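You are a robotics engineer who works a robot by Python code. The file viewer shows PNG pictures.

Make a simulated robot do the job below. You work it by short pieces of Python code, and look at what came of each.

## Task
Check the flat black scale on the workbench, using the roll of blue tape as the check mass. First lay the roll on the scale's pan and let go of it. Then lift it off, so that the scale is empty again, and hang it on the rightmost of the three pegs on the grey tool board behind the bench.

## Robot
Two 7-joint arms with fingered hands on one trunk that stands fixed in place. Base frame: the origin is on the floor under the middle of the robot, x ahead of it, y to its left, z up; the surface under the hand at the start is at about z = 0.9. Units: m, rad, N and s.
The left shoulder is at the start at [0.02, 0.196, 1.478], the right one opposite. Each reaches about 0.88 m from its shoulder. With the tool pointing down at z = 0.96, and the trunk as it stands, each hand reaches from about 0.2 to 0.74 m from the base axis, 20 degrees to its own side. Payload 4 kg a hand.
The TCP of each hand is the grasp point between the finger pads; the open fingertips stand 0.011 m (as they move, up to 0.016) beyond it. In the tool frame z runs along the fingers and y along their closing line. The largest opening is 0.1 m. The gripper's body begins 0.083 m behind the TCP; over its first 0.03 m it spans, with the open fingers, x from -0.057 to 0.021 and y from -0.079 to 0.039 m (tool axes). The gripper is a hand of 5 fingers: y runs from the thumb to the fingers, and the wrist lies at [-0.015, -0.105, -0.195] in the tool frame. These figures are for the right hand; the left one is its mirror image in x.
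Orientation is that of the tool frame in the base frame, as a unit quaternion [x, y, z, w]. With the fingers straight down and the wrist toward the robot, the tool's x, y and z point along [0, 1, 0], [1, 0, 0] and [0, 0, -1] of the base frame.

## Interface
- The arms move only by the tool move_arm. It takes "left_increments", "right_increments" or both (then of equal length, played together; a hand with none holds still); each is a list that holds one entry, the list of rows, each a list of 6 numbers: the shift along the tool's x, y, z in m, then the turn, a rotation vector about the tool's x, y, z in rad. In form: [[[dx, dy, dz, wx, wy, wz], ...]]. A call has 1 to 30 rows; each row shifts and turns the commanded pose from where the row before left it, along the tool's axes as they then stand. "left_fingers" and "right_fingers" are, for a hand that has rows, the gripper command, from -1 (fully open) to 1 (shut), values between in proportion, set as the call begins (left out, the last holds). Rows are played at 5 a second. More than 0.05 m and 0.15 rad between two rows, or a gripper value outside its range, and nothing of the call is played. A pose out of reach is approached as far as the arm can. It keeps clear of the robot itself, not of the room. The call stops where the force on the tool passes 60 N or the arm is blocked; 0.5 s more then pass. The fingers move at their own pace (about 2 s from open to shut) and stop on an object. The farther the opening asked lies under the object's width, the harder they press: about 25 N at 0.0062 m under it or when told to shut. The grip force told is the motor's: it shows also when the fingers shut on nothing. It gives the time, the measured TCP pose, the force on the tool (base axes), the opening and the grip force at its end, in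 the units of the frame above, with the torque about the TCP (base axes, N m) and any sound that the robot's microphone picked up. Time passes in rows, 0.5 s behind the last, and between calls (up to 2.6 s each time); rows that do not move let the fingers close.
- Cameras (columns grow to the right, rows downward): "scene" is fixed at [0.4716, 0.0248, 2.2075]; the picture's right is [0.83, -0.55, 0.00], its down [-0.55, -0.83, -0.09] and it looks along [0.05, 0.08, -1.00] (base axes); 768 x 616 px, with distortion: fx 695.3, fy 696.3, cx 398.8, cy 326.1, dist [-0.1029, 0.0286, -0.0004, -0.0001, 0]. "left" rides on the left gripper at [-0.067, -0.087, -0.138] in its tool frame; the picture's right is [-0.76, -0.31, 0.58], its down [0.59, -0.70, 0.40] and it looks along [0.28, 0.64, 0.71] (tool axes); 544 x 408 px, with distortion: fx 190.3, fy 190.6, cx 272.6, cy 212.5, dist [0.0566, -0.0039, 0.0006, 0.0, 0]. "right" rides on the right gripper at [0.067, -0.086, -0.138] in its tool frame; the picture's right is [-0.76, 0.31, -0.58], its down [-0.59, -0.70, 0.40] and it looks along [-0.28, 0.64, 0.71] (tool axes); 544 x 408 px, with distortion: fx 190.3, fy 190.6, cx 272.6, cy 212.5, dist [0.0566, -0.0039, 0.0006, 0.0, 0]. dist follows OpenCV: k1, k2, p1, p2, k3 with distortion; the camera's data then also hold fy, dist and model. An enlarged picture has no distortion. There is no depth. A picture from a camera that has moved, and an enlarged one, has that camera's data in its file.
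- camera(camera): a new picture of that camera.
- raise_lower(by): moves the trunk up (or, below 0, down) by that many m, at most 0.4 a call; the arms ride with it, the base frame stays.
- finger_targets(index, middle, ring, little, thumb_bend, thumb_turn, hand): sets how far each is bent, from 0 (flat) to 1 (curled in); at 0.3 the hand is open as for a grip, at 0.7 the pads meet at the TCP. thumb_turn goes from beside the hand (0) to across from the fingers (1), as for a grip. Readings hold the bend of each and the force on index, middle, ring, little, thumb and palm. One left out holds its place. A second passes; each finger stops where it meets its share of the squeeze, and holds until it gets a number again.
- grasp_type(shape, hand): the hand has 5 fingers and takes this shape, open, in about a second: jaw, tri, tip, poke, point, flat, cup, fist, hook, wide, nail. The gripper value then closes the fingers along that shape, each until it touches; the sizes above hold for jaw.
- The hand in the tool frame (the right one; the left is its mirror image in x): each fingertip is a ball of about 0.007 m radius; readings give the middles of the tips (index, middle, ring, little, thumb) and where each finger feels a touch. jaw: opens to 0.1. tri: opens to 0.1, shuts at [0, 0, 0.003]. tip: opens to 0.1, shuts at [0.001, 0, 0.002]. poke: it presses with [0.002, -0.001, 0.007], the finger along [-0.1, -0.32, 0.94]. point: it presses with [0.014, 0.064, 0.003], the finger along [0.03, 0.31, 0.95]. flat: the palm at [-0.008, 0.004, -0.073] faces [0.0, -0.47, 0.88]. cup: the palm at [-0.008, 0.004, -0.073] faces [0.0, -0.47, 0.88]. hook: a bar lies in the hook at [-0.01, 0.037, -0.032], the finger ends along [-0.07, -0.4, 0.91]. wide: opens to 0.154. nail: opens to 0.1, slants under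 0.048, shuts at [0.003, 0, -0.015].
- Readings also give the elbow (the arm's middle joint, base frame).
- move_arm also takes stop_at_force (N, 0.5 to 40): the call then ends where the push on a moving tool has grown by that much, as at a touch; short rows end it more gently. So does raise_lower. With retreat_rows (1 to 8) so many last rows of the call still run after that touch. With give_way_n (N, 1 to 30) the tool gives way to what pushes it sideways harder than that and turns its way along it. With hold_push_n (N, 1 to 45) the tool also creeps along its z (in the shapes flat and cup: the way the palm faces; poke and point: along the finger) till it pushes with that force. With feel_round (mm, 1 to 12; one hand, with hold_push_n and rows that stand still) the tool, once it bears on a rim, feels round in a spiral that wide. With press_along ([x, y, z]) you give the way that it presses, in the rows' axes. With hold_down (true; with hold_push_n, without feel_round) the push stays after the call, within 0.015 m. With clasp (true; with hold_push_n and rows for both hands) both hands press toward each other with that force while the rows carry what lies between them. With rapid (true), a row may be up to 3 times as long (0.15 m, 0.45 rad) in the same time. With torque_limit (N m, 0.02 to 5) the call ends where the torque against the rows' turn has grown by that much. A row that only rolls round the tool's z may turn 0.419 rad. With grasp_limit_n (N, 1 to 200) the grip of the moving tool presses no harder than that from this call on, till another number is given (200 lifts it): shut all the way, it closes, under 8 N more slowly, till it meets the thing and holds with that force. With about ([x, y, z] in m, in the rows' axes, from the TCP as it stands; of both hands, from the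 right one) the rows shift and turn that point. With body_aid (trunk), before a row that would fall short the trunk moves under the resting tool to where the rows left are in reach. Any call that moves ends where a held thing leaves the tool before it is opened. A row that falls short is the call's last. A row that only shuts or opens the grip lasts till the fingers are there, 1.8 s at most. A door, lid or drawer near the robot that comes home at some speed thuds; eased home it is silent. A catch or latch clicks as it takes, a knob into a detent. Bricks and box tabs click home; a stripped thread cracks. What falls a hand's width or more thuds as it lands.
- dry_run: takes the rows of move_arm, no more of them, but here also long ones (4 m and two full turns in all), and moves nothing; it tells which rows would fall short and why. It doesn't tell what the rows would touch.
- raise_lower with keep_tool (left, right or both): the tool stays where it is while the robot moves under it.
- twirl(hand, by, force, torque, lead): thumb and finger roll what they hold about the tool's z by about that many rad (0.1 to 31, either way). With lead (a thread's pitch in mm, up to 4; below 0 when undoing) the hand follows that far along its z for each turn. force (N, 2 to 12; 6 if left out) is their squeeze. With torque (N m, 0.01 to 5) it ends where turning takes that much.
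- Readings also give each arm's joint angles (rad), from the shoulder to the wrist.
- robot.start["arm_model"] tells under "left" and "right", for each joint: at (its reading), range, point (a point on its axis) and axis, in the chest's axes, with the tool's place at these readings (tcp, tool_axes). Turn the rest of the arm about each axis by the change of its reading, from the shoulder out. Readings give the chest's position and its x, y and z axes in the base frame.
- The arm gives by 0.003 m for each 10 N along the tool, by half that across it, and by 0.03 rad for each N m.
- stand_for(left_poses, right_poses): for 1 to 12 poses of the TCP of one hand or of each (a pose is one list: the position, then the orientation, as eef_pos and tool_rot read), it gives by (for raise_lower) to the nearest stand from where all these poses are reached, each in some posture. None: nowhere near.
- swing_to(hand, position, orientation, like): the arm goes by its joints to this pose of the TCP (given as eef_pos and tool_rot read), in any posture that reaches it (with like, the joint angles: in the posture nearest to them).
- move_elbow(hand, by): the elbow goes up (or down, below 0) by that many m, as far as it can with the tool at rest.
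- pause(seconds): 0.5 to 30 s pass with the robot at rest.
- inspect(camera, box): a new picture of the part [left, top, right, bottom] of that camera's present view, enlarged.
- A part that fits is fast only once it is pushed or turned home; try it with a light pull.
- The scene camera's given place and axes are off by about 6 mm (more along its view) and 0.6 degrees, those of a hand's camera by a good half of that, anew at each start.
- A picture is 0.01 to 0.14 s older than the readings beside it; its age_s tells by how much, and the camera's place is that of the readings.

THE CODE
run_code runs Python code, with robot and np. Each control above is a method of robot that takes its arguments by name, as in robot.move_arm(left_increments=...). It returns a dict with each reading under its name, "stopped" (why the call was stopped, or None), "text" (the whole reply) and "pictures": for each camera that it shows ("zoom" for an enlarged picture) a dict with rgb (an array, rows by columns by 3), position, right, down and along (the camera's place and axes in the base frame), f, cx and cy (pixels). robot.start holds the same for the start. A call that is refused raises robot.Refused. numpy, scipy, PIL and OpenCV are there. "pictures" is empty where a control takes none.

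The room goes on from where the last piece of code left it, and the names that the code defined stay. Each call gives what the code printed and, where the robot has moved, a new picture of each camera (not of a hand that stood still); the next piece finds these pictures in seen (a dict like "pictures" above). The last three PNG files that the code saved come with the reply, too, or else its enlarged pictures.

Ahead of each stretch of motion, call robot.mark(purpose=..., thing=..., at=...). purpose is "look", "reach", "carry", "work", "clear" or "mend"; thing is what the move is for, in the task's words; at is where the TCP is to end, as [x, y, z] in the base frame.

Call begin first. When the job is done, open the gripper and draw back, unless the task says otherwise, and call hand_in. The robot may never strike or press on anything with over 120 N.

Request:
begin()

```text
The code runs in /workdir/runs/start0.
time_s: 0.0
left_eef_pos: [0.4091, 0.2593, 1.5577]
left_tool_rot: [0.707, 0.707, -0.001, -0.001]
left_ft_force: [-0.3, -1.2, 0.0]
left_moment: [-0.03, 0.0, 0.01]
left_grip_width: 0.0997
left_grip_force: 0.0
left_shape: jaw
left_bend: [0.3, 0.3, 0.3, 0.3, 0.3, 0.98]
left_finger forces: [0.0, 0.0, 0.0, 0.1, 0.0, 0.1]
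left_fingertips: [[-0.0065, 0.0551, 0.0003], [0.0122, 0.0572, 0.0038], [0.0277, 0.0577, 0.0006], [0.0436, 0.053, -0.0212], [0.0001, -0.058, 0.0033]]
left_joint angles: [-0.061, 2.187, 0.632, 2.023, 1.922, -1.229, 0.78]
left_elbow: [0.0575, 0.4691, 1.6917]
right_eef_pos: [0.6124, -0.1466, 1.5461]
right_tool_rot: [0.707, 0.707, 0.0, 0.0]
right_ft_force: [-0.2, -0.7, -0.5]
right_moment: [0.01, -0.02, -0.03]
right_grip_width: 0.0998
right_grip_force: 0.1
right_shape: jaw
right_bend: [0.3, 0.3, 0.3, 0.3, 0.3, 0.98]
right_finger forces: [0.0, 0.0, 0.0, 0.0, 0.0, 0.0]
right_fingertips: [[0.0056, 0.0539, 0.0003], [-0.0108, 0.0571, 0.004], [-0.0273, 0.0569, -0.0001], [-0.0429, 0.0528, -0.0214], [0.0, -0.0579, 0.0027]]
right_joint angles: [2.042, 0.583, -1.529, 1.349, -1.702, 1.485, -2.374]
right_elbow: [0.2892, -0.3587, 1.6145]
trunk travel left (down, up): [-0.675, 0.072]
chest position: [-0.0005, -0.0004, 1.4764]
chest axes: [[1.0, -0.0001, -0.0016], [0.0001, 1.0, 0.0], [0.0016, 0.0, 1.0]]
at 0 s; pictures: scene, right, left
```

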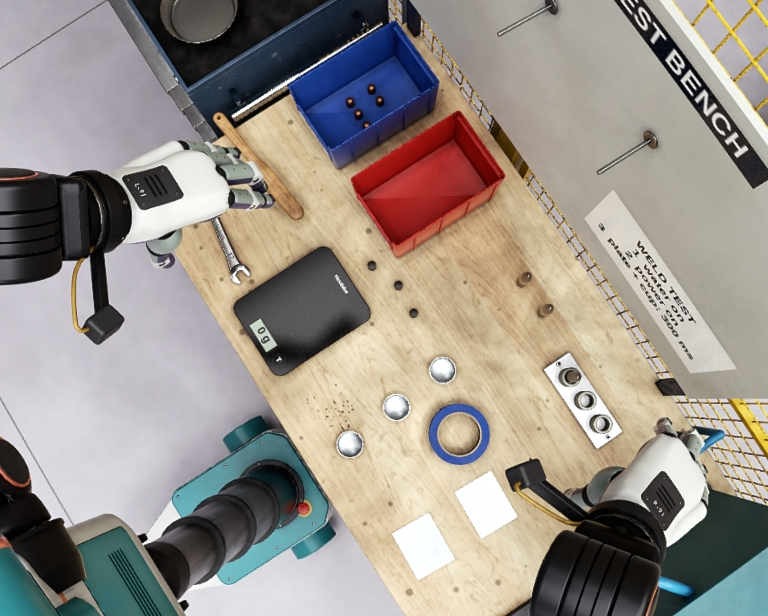

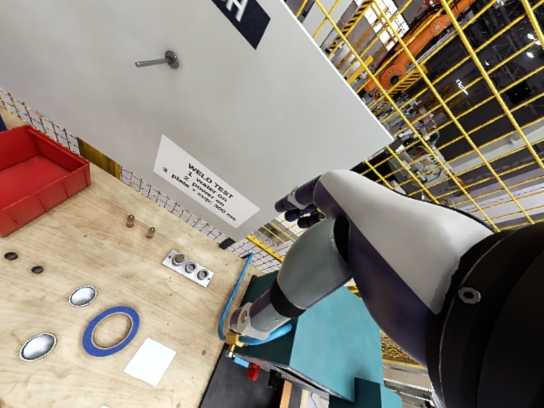

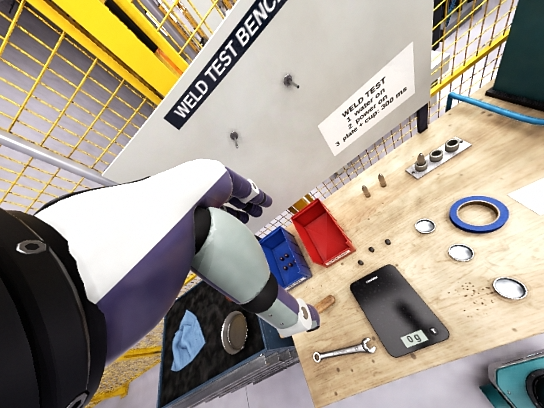

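```python
import numpy as np, cv2
from PIL import Image
print(robot.start.keys())
for k,v in robot.start['pictures'].items():
    print(k,{a:(b if a!='rgb' else b.shape) for a,b in v.items()})
print(robot.start['arm_model'])
S0=robot.start['pictures']
for k in S0:
    im=Image.fromarray(S0[k]['rgb']); im=im.resize((im.width*2,im.height*2),Image.LANCZOS); im.save(f's0_{k}.png')
```

```text
dict_keys(['stopped', 'text', 'time_s', 'left_eef_pos', 'left_tool_rot', 'left_ft_force', 'left_moment', 'left_grip_width', 'left_grip_force', 'left_shape', 'left_bend', 'left_finger forces', 'left_fingertips', 'left_joint angles', 'left_elbow', 'right_eef_pos', 'right_tool_rot', 'right_ft_force', 'right_moment', 'right_grip_width', 'right_grip_force', 'right_shape', 'right_bend', 'right_finger forces', 'right_fingertips', 'right_joint angles', 'right_elbow', 'trunk travel left (down, up)', 'chest position', 'chest axes', 'pictures', 'arm_model'])
scene {'position': array([0.4716, 0.0248, 2.2075]), 'right': array([ 0.8347, -0.5507,  0.    ]), 'down': array([-0.5483, -0.8311, -0.0925]), 'along': array([ 0.0509,  0.0772, -0.9957]), 'f': 695.3, 'cx': 398.8, 'cy': 326.1, 'fy': 696.3, 'dist': array([-1.029e-01,  2.860e-02, -4.000e-04, -1.000e-04,  0.000e+00]), 'model': 'radial', 'age_s': 0.024, 'rgb': (616, 768, 3)}
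right {'position': array([ 0.5262, -0.0807,  1.683 ]), 'right': array([ 0.3066, -0.7581,  0.5756]), 'down': array([-0.7034, -0.5879, -0.3995]), 'along': array([ 0.6412, -0.2824, -0.7134]), 'f': 190.3, 'cx': 272.6, 'cy': 212.5, 'fy': 190.6, 'dist': array([ 0.0566, -0.0039,  0.0006,  0.    ,  0.    ]), 'model': 'radial', 'age_s': 0.046, 'rgb': (408, 544, 3)}
left {'position': array([0.323 , 0.1919, 1.6964]), 'right': array([-0.3079, -0.7566, -0.5768]), 'down': array([-0.7032,  0.5893, -0.3977]), 'along': array([ 0.6408,  0.2831, -0.7135]), 'f': 190.3, 'cx': 272.6, 'cy': 212.5, 'fy': 190.6, 'dist': array([ 0.0566, -0.0039,  0.0006,  0.    ,  0.    ]), 'model': 'radial', 'age_s': 0.048, 'rgb': (408, 544, 3)}
{'left': {'at': [-0.06178, 2.1862, 0.63129, 2.02196, 1.92213, -1.22941, 0.78051], 'range': [[-1.15192, 2.96706], [-0.40143, 2.56563], [-2.56563, 2.56563], [0.03491, 2.51327], [-2.86234, 2.86234], [-2.00713, 2.00713], [-3.00197, 3.00197]], 'point': [[0.0194, 0.1251, 0.0003], [0.0194, 0.1961, 0.0003], [0.0231, 0.2802, 0.0596], [0.057, 0.466, 0.2112], [0.1437, 0.4166, 0.2466], [0.3023, 0.2739, 0.2761], [0.3355, 0.2739, 0.2322]], 'axis': [[0.0, -1.0, 0.0], [0.9981, 0.0, -0.0614], [-0.0354, -0.8165, -0.5762], [0.5487, 0.466, -0.6941], [-0.7362, 0.6627, -0.137], [-0.5608, -0.7108, -0.4247], [-0.6035, -0.0004, 0.7974]], 'slides': [False, False, False, False, False, False, False], 'tcp': [0.4079, 0.2589, 0.0813], 'tool_axes': [[-0.0005, 1.0, 0.0001], [1.0, 0.0005, 0.0021], [0.0021, 0.0001, -1.0]]}, 'right': {'at': [2.04256, 0.58242, -1.52943, 1.34844, -1.701, 1.4844, -2.37312], 'range': [[-1.15192, 2.96706], [-0.40143, 2.56563], [-2.56563, 2.56563], [0.03491, 2.51327], [-2.86234, 2.86234], [-2.00713, 2.00713], [-3.00197, 3.00197]], 'point': [[0.0194, -0.1253, 0.0003], [0.0194, -0.1963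, 0.0003], [0.096, -0.2529, 0.0394], [0.289, -0.3597, 0.1394], [0.3711, -0.3114, 0.1856], [0.5053, -0.1622, 0.2639], [0.5385, -0.1621, 0.22]], 'axis': [[0.0, -1.0, 0.0], [0.4549, 0.0, -0.8906], [0.7437, -0.55, 0.3799], [-0.4747, -0.0346, 0.8795], [0.623, 0.6926, 0.3635], [-0.5548, 0.7189, -0.4188], [0.6031, 0.0007, -0.7977]], 'slides': [False, False, False, False, False, False, False], 'tcp': [0.6108, -0.147, 0.0691], 'tool_axes': [[-0.0005, 1.0, 0.0005], [1.0, 0.0005, 0.0016], [0.0016, 0.0005, -1.0]]}}
at 0 s; pictures: s0_scene.png, s0_right.png, s0_left.png
```

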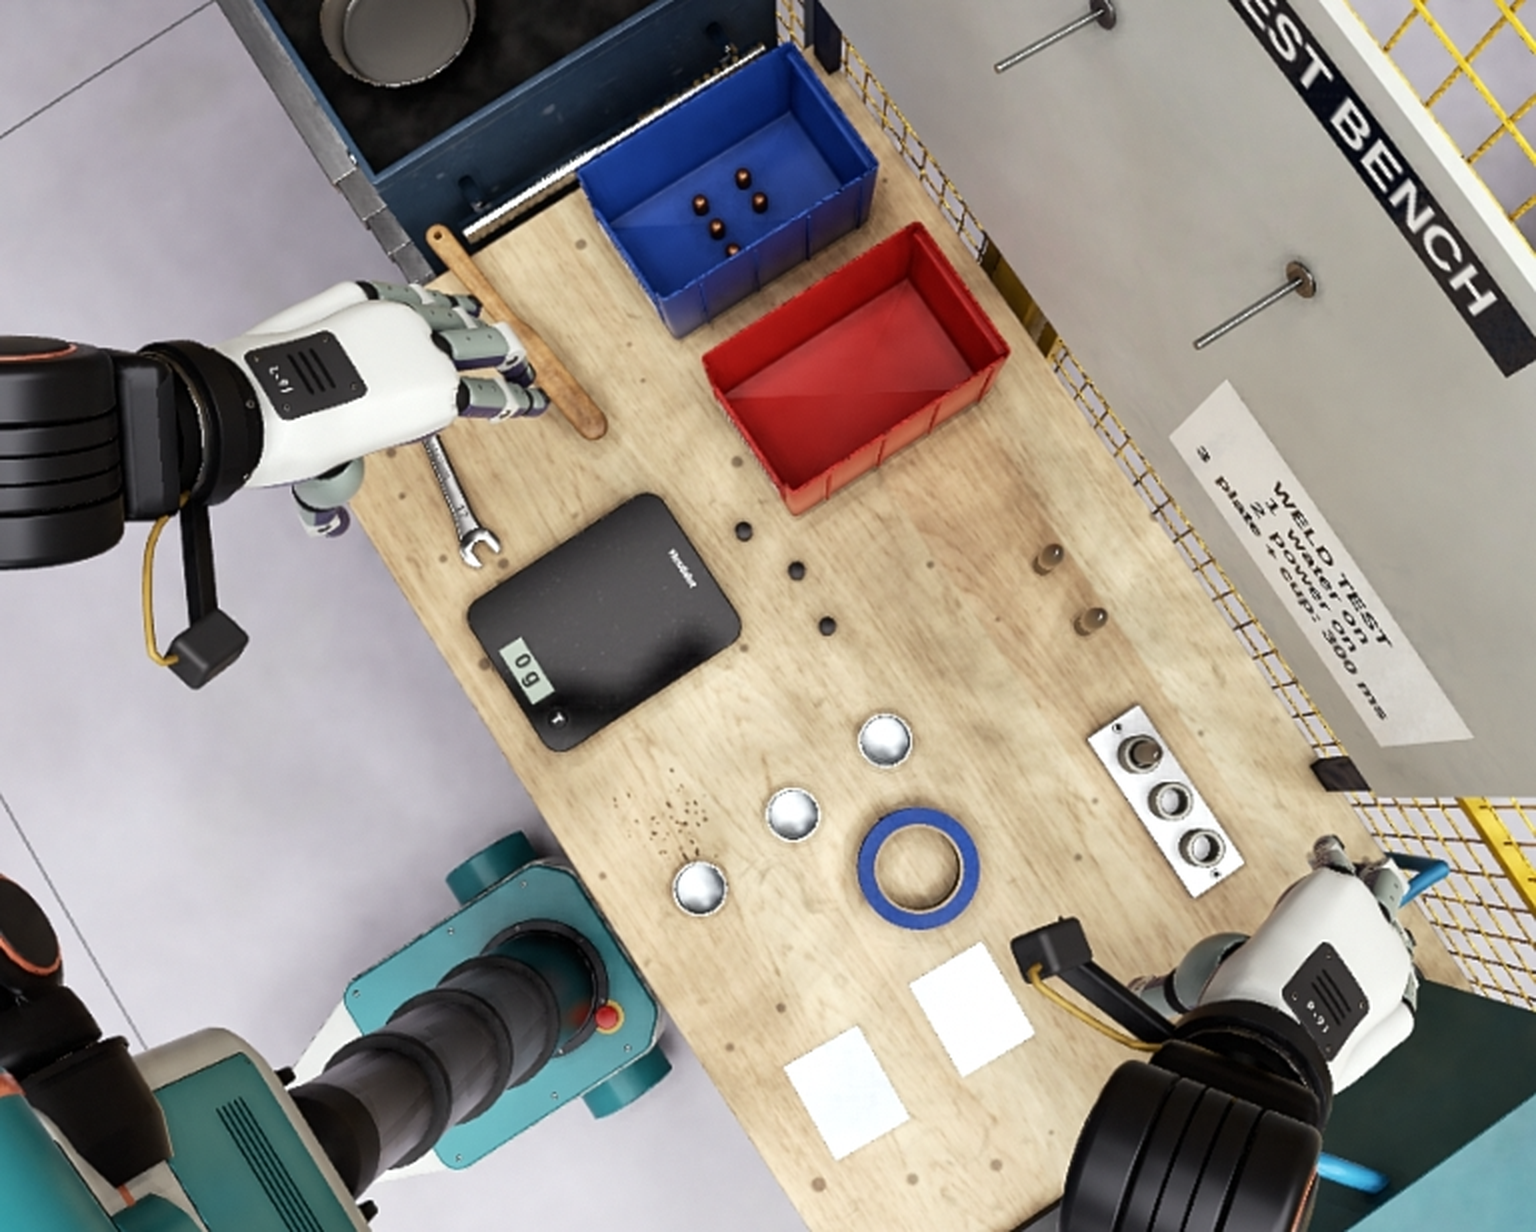

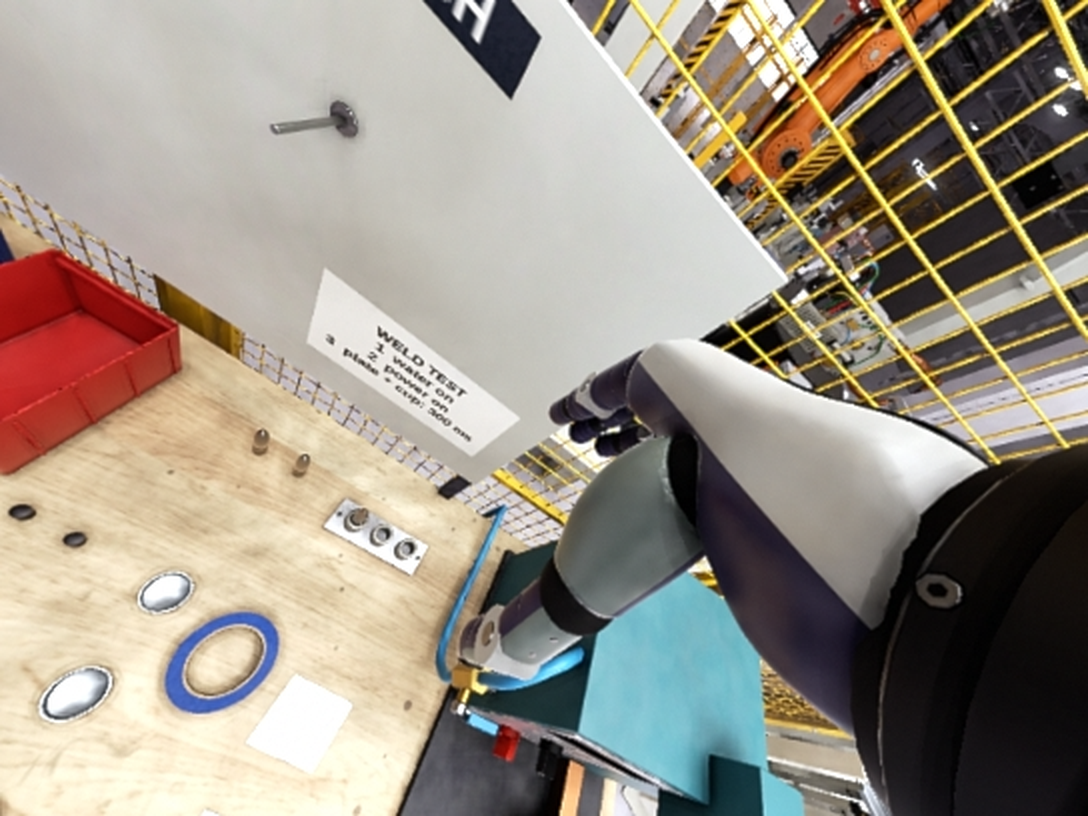

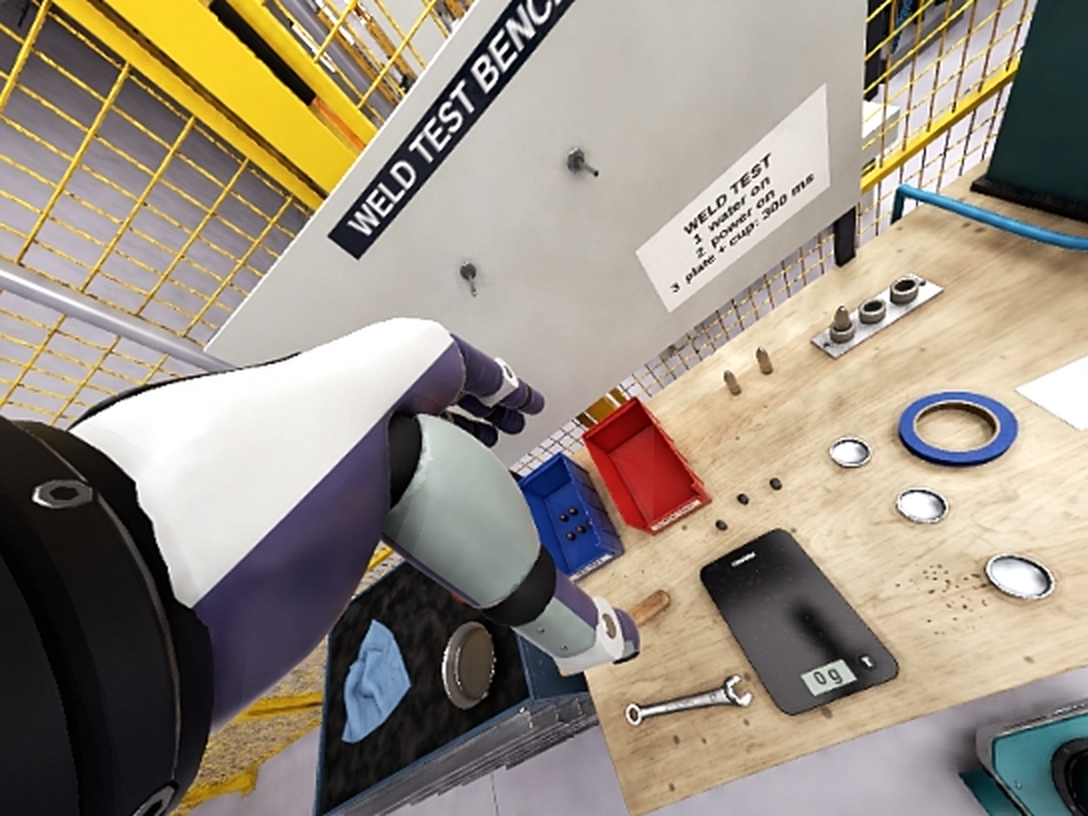

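```python
Z={}
def zoom(name,cam,box):
    r=robot.inspect(camera=cam,box=box)
    p=r['pictures']['zoom']; Z[name]=p
    Image.fromarray(p['rgb']).save(f'{name}.png')
    print(name,{a:(b if a!='rgb' else b.shape) for a,b in p.items()})
    return p
zoom('sc_roll','scene',[409,384,509,484])
zoom('r_roll','right',[70,290,150,370])
zoom('l_roll','left',[438,175,518,255])
```

```text
sc_roll {'position': array([0.4716, 0.0248, 2.2075]), 'right': array([ 0.8347, -0.5507,  0.    ]), 'down': array([-0.5483, -0.8311, -0.0925]), 'along': array([ 0.0509,  0.0772, -0.9957]), 'f': 4225.5, 'cx': 15.3, 'cy': -351.5, 'age_s': 0.024, 'rgb': (614, 768, 3)}
r_roll {'position': array([ 0.5262, -0.0807,  1.683 ]), 'right': array([ 0.3066, -0.7581,  0.5756]), 'down': array([-0.7034, -0.5879, -0.3995]), 'along': array([ 0.6412, -0.2824, -0.7134]), 'f': 1020.1, 'cx': 1095.7, 'cy': -390.3, 'age_s': 0.046, 'rgb': (410, 544, 3)}
l_roll {'position': array([0.323 , 0.1919, 1.6964]), 'right': array([-0.3079, -0.7566, -0.5768]), 'down': array([-0.7032,  0.5893, -0.3977]), 'along': array([ 0.6408,  0.2831, -0.7135]), 'f': 1014.9, 'cx': -761.5, 'cy': 192.5, 'age_s': 0.048, 'rgb': (410, 544, 3)}
at 0 s; pictures: sc_roll.png, r_roll.png, l_roll.png
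```

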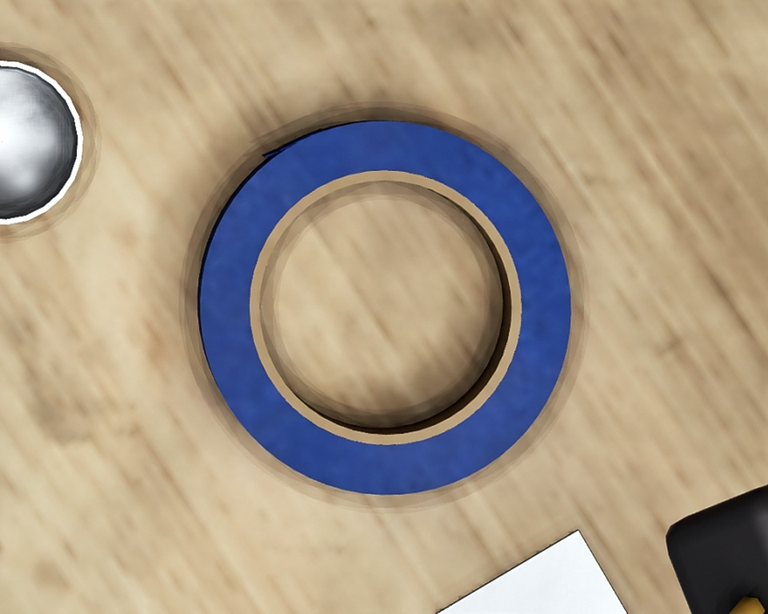

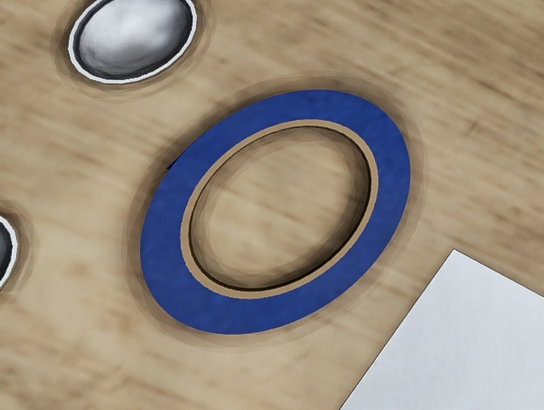

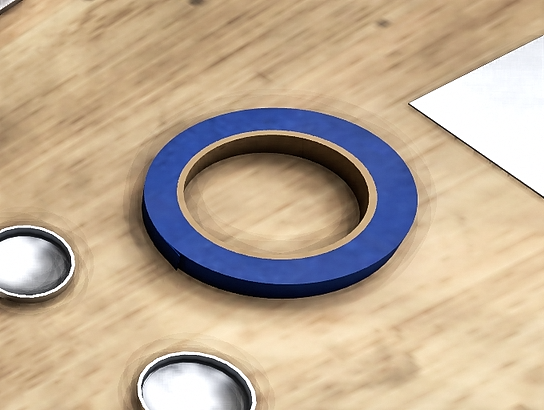

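```python
zoom('sc_peg','scene',[580,105,680,205])
zoom('r_peg','right',[122,25,192,95])
zoom('l_peg','left',[255,47,325,117])
```

```text
sc_peg {'position': array([0.4716, 0.0248, 2.2075]), 'right': array([ 0.8347, -0.5507,  0.    ]), 'down': array([-0.5483, -0.8311, -0.0925]), 'along': array([ 0.0509,  0.0772, -0.9957]), 'f': 4084.6, 'cx': -1001.9, 'cy': 1331.7, 'age_s': 0.024, 'rgb': (614, 768, 3)}
r_peg {'position': array([ 0.5262, -0.0807,  1.683 ]), 'right': array([ 0.3066, -0.7581,  0.5756]), 'down': array([-0.7034, -0.5879, -0.3995]), 'along': array([ 0.6412, -0.2824, -0.7134]), 'f': 1185.8, 'cx': 958.0, 'cy': 1107.8, 'age_s': 0.046, 'rgb': (410, 544, 3)}
l_peg {'position': array([0.323 , 0.1919, 1.6964]), 'right': array([-0.3079, -0.7566, -0.5768]), 'down': array([-0.7032,  0.5893, -0.3977]), 'along': array([ 0.6408,  0.2831, -0.7135]), 'f': 1188.7, 'cx': 165.2, 'cy': 995.2, 'age_s': 0.048, 'rgb': (410, 544, 3)}
at 0 s; pictures: sc_peg.png, r_peg.png, l_peg.png
```

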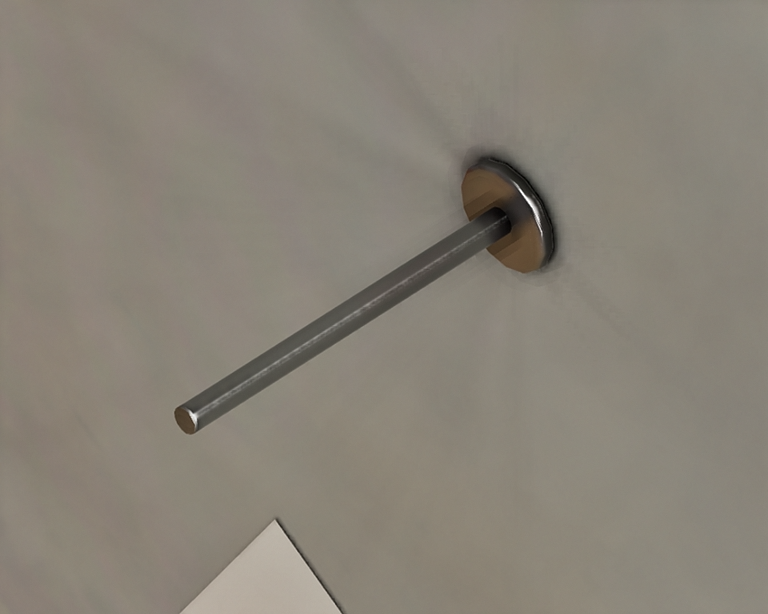

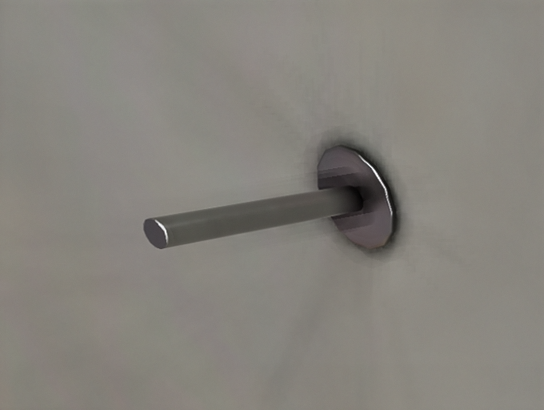

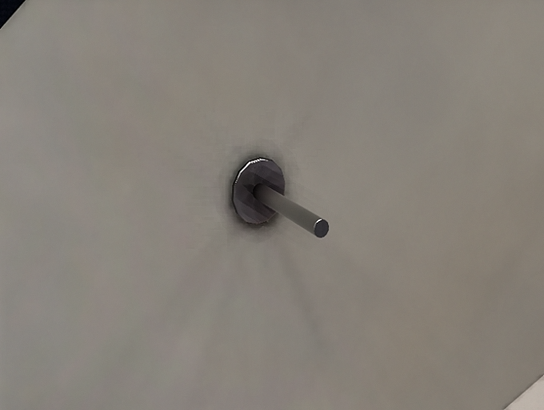

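```python
def ray(p,u,v):
    if 'dist' in p:
        K=np.array([[p['f'],0,p['cx']],[0,p.get('fy',p['f']),p['cy']],[0,0,1]])
        xy=cv2.undistortPointsIter(np.array([[[u,v]]],float),K,np.array(p['dist'],float),None,None,(3,100,1e-9))[0,0]
    else:
        xy=[(u-p['cx'])/p['f'],(v-p['cy'])/p['f']]
    d=xy[0]*np.array(p['right'])+xy[1]*np.array(p['down'])+np.array(p['along'])
    return np.array(p['position'],float),d/np.linalg.norm(d)
def proj(p,X):
    X=np.atleast_2d(X)-p['position']
    c=np.stack([X@p['right'],X@p['down'],X@p['along']],1)
    if 'dist' in p:
        K=np.array([[p['f'],0,p['cx']],[0,p.get('fy',p['f']),p['cy']],[0,0,1]])
        return cv2.projectPoints(c,np.zeros(3),np.zeros(3),K,np.array(p['dist'],float))[0][:,0]
    return np.stack([c[:,0]/c[:,2]*p['f']+p['cx'],c[:,1]/c[:,2]*p['f']+p['cy']],1)
def tri(obs):
    A=np.zeros((3,3));b=np.zeros(3);R=[ray(*o) for o in obs]
    for o,d in R:
        M=np.eye(3)-np.outer(d,d);A+=M;b+=M@o
    X=np.linalg.solve(A,b)
    return X.round(4),[round(float(np.linalg.norm(np.cross(X-o,d))),4) for o,d in R]
def onz(p,u,v,z):
    o,d=ray(p,u,v);return o+d*(z-o[2])/d[2]
print('peg tip',tri([(Z['sc_peg'],186,420),(Z['r_peg'],155,233),(Z['l_peg'],321,228)]))
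print('peg base',tri([(Z['sc_peg'],501,220),(Z['r_peg'],352,199),(Z['l_peg'],260,192)]))
print('roll',tri([(Z['sc_roll'],386,307),(Z['r_roll'],279,209),(Z['l_roll'],277,194)]))
print('paper',tri([(Z['sc_roll'],579,531),(Z['r_roll'],454,249),(Z['l_roll'],409,103)]))
print('peg2 tip',tri([(S0['scene'],499,34),(S0['left'],237.5,147)]))
print('peg2 base',tri([(S0['scene'],551,7),(S0['left'],234,135.5)]))
zoom('sc_scale','scene',[222,235,382,385])
zoom('l_scale','left',[340,255,460,365])
zoom('l_board','left',[90,0,440,260])
```

```text
peg tip (array([0.791 , 0.104 , 1.4592]), [0.0005, 0.0007, 0.001])
peg base (array([0.867 , 0.1039, 1.4508]), [0.0005, 0.001, 0.0011])
roll (array([ 0.5174, -0.0974,  0.9267]), [0.0063, 0.0056, 0.0027])
paper (array([ 0.5312, -0.1892,  0.8978]), [0.0055, 0.0054, 0.0015])
peg2 tip (array([0.7906, 0.3009, 1.4603]), [0.0011, 0.0011])
peg2 base (array([0.8643, 0.2994, 1.4543]), [0.0022, 0.0022])
sc_scale {'position': array([0.4716, 0.0248, 2.2075]), 'right': array([ 0.8347, -0.5507,  0.    ]), 'down': array([-0.5483, -0.8311, -0.0925]), 'along': array([ 0.0509,  0.0772, -0.9957]), 'f': 2829.5, 'cx': 780.8, 'cy': 373.1, 'age_s': 0.024, 'rgb': (614, 768, 3)}
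l_scale {'position': array([0.323 , 0.1919, 1.6964]), 'right': array([-0.3079, -0.7566, -0.5768]), 'down': array([-0.7032,  0.5893, -0.3977]), 'along': array([ 0.6408,  0.2831, -0.7135]), 'f': 734.6, 'cx': -198.0, 'cy': -155.9, 'age_s': 0.048, 'rgb': (410, 544, 3)}
l_board {'position': array([0.323 , 0.1919, 1.6964]), 'right': array([-0.3079, -0.7566, -0.5768]), 'down': array([-0.7032,  0.5893, -0.3977]), 'along': array([ 0.6408,  0.2831, -0.7135]), 'f': 309.1, 'cx': 282.9, 'cy': 326.5, 'age_s': 0.048, 'rgb': (410, 544, 3)}
at 0 s; pictures: sc_scale.png, l_scale.png, l_board.png
```

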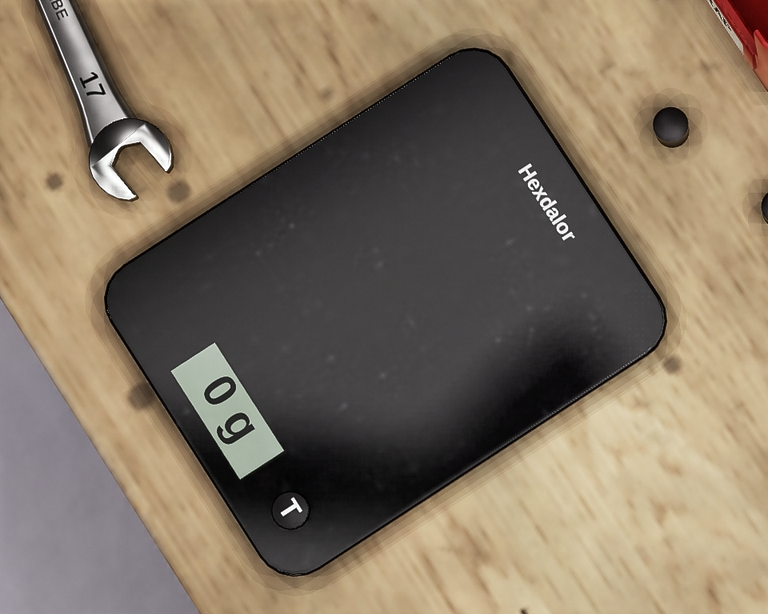

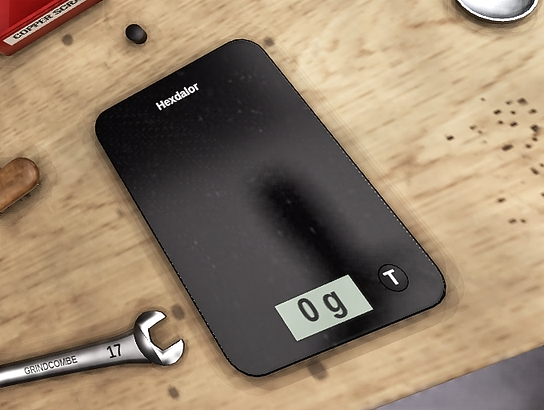

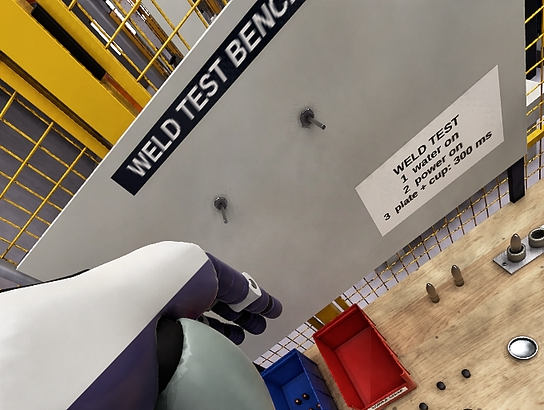

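```python
from PIL import ImageDraw
outs=[]
for k in ['right','left']:
    p=S0[k]; im=Image.fromarray(p['rgb']).resize((1088,816),Image.LANCZOS); d=ImageDraw.Draw(im)
    for y in [-0.29,-0.2,-0.092,0.104,0.3,0.497]:
        a=proj(p,[[0.867,y,1.451],[0.791,y,1.459]])*2+0.5
        d.line([tuple(a[0]),tuple(a[1])],fill=(255,0,0),width=1); d.text(tuple(a[0]+8),str(y),fill=(255,0,0))
    im.save(f'chk_{k}.png')
def onx(p,u,v,x):
    o,d=ray(p,u,v);return o+d*(x-o[0])/d[0]
print('board right top',onx(S0['right'],392,140,0.87),'right bottom',onx(S0['right'],237,242,0.87),'left top',onx(S0['left'],103,174,0.87))
# roll edges
def ring_edges(p):
    rgb=p['rgb'].astype(int)
    m=((rgb[...,2]-rgb[...,0]>35)&(rgb[...,2]>85)).astype(np.uint8)
    m=cv2.morphologyEx(m,cv2.MORPH_OPEN,np.ones((3,3),np.uint8))
    cs,h=cv2.findContours(m,cv2.RETR_CCOMP,cv2.CHAIN_APPROX_NONE)
    cs=sorted(cs,key=lambda c:-cv2.contourArea(c))
    return cs[0][:,0].astype(float),cs[1][:,0].astype(float)
def fitc(P):
    A=np.c_[2*P[:,:2],np.ones(len(P))];b=(P[:,:2]**2).sum(1)
    s=np.linalg.lstsq(A,b,rcond=None)[0];r=np.sqrt(s[2]+s[0]**2+s[1]**2)
    return s[:2].round(4),round(r,4),round(np.std(np.linalg.norm(P[:,:2]-s[:2],axis=1)),5)
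for n in ['sc_roll','r_roll','l_roll']:
    o,i=ring_edges(Z[n])
    for z in [0.91,0.92]:
        print(n,z,fitc(np.array([onz(Z[n],u,v,z) for u,v in o])),fitc(np.array([onz(Z[n],u,v,z) for u,v in i])))
im=Image.fromarray(Z['l_roll']['rgb']).crop((120,90,440,320)).resize((1280,920),Image.LANCZOS); im.save('l_roll4.png')
```

```text
board right top [ 0.87       -0.24723276  1.61548635] right bottom [ 0.87       -0.24821862  1.04516873] left top [0.87       0.62072173 1.62159466]
sc_roll 0.91 (array([ 0.5211, -0.1042]), np.float64(0.0561), np.float64(0.00011)) (array([ 0.5211, -0.1042]), np.float64(0.0416), np.float64(9e-05))
sc_roll 0.92 (array([ 0.5207, -0.1032]), np.float64(0.0557), np.float64(0.00011)) (array([ 0.5207, -0.1032]), np.float64(0.0413), np.float64(9e-05))
r_roll 0.91 (array([ 0.5187, -0.0927]), np.float64(0.0565), np.float64(0.00014)) (array([ 0.5188, -0.0929]), np.float64(0.0421), np.float64(0.00014))
r_roll 0.92 (array([ 0.5188, -0.0926]), np.float64(0.0557), np.float64(0.00014)) (array([ 0.5189, -0.0927]), np.float64(0.0416), np.float64(0.00014))
l_roll 0.91 (array([ 0.5205, -0.1024]), np.float64(0.0569), np.float64(0.00018)) (array([ 0.5206, -0.1025]), np.float64(0.0424), np.float64(0.00017))
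l_roll 0.92 (array([ 0.518 , -0.0986]), np.float64(0.0561), np.float64(0.00018)) (array([ 0.5181, -0.0988]), np.float64(0.0418), np.float64(0.00017))
at 0 s; pictures: chk_right.png, chk_left.png, l_roll4.png
```

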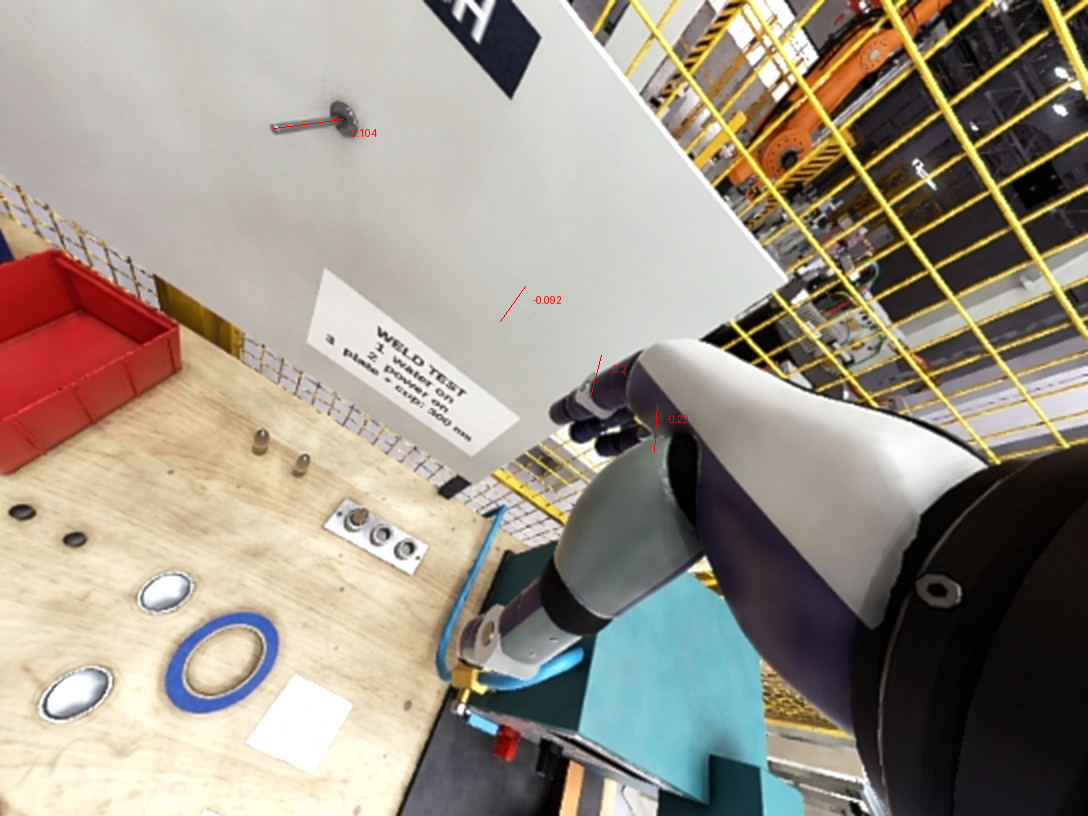

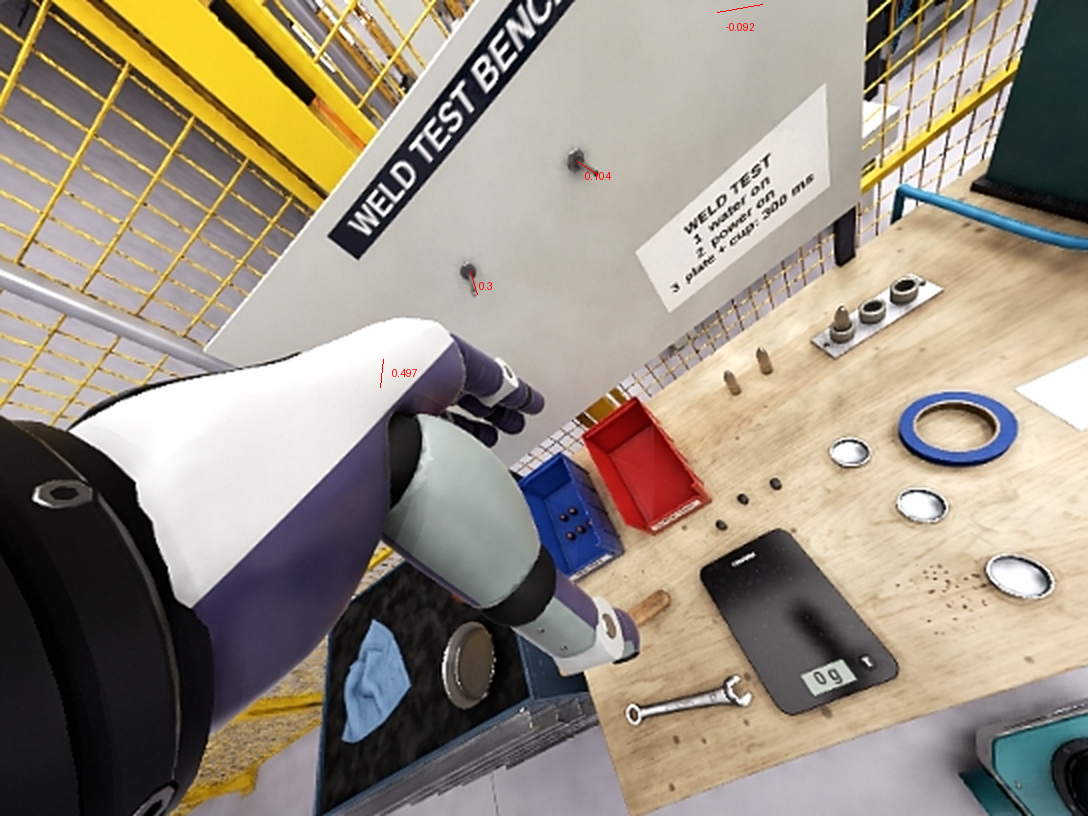

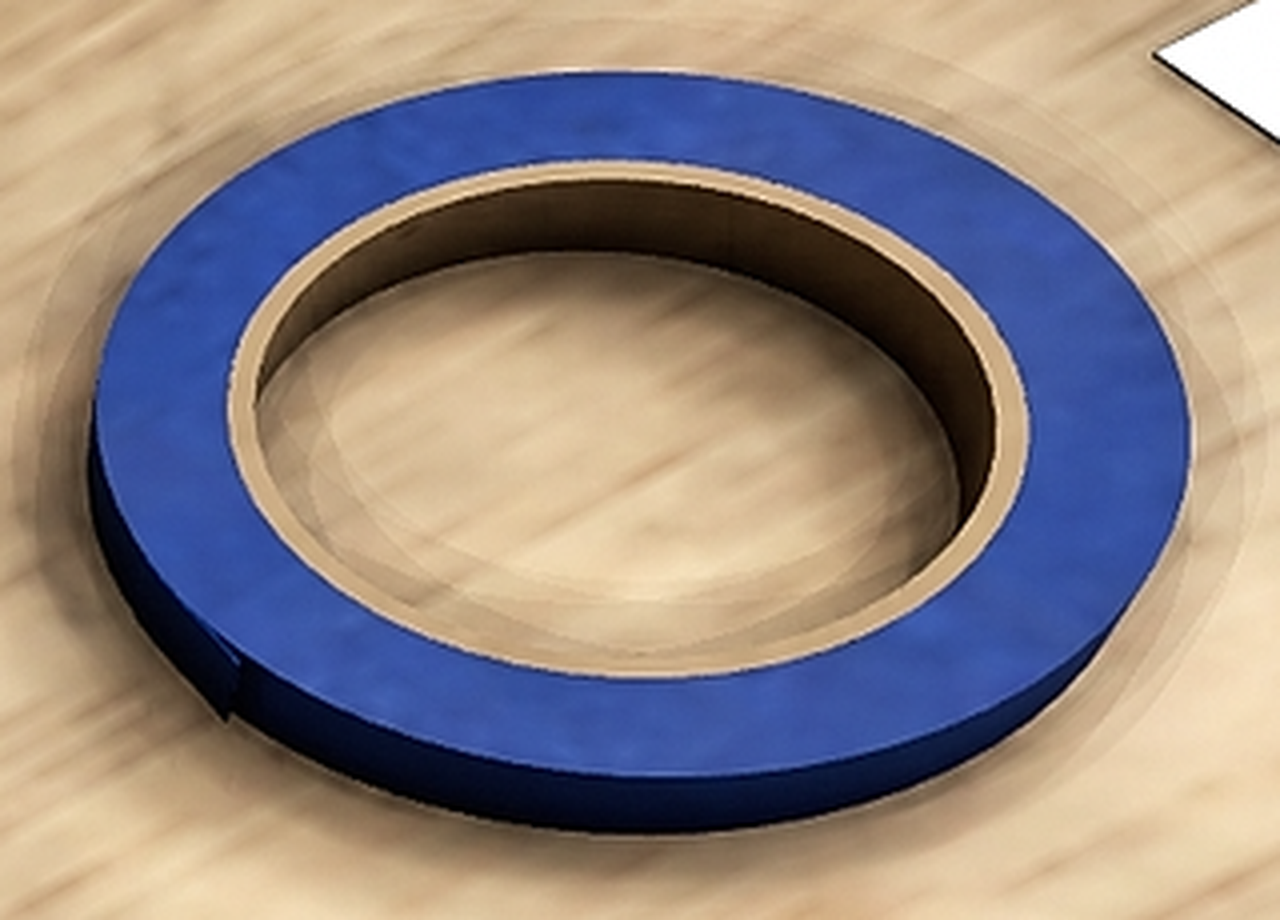

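```python
p=Z['l_roll']
def c4(u,v): return ((u+0.5)/4-0.5+120,(v+0.5)/4-0.5+90)
ctr=np.array([0.518,-0.0986])
for nm,(u,v),r in [('inner top',(600,180),None),('outer top',(650,777),None)]:
    X=onz(p,*c4(u,v),0.92); print(nm,np.linalg.norm(X[:2]-ctr))
for z in [0.905,0.902,0.9,0.898,0.896]:
    print(z,[round(np.linalg.norm(onz(p,*c4(u,v),z)[:2]-ctr),4) for u,v in [(580,251),(800,296),(650,832),(400,795)]])
# feature patches
feat={}
feat['signTL']=onx(S0['scene'],614,190,0.869);feat['signBL']=onx(S0['scene'],585,218,0.869)
feat['signTR']=onx(S0['scene'],737,369,0.869);feat['signBR']=onx(S0['scene'],691,373,0.869)
feat['plateA']=onz(S0['scene'],544,370,0.905);feat['plateB']=onz(S0['scene'],598,448,0.905)
feat['papA']=onz(S0['scene'],490,471,0.9);feat['papB']=onz(S0['scene'],455,492,0.9)
feat['cup1']=onz(S0['scene'],442.5,370,0.91);feat['cup2']=onz(S0['scene'],396.5,407,0.91)
feat['ball2']=onz(S0['scene'],398,285,0.907);feat['ball3']=onz(S0['scene'],413.5,312.5,0.907)
FP={}
for cam in ['scene','right','left']:
    tiles=[]
    for n,X in feat.items():
        u,v=proj(S0[cam],X)[0]; h=30 if cam=='scene' else 24
        H,W=S0[cam]['rgb'].shape[:2]
        u=int(np.clip(u,h,W-h));v=int(np.clip(v,h,H-h))
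        q=robot.inspect(camera=cam,box=[u-h,v-h,u+h,v+h])['pictures']['zoom']
        uu,vv=proj(q,X)[0].round().astype(int)
        im=Image.fromarray(q['rgb']).crop((uu-150,vv-150,uu+150,vv+150)); ImageDraw.Draw(im).text((3,3),n,fill=(255,0,0))
        FP[cam,n]=(q,uu-150,vv-150); tiles.append(np.array(im))
    M=np.vstack([np.hstack(tiles[i:i+4]) for i in range(0,12,4)]); Image.fromarray(M).save(f'm_{cam}.png')
print([ (k,v[0]['f']) for k,v in FP.items()][::6])
```

```text
inner top 0.03828362675617422
outer top 0.05628789381691113
0.905 [np.float64(0.0336), np.float64(0.0342), np.float64(0.0594), np.float64(0.0598)]
0.902 [np.float64(0.035), np.float64(0.0356), np.float64(0.0584), np.float64(0.0587)]
0.9 [np.float64(0.0359), np.float64(0.0365), np.float64(0.0577), np.float64(0.058)]
0.898 [np.float64(0.0369), np.float64(0.0374), np.float64(0.057), np.float64(0.0573)]
0.896 [np.float64(0.0378), np.float64(0.0383), np.float64(0.0563), np.float64(0.0566)]
[(('scene', 'signTL'), 6896.2), (('scene', 'papA'), 6976.7), (('right', 'signTL'), 1659.8), (('right', 'papA'), 1702.5), (('left', 'signTL'), 1668.2), (('left', 'papA'), 1720.2)]
at 0 s; pictures: m_scene.png, m_right.png, m_left.png
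```

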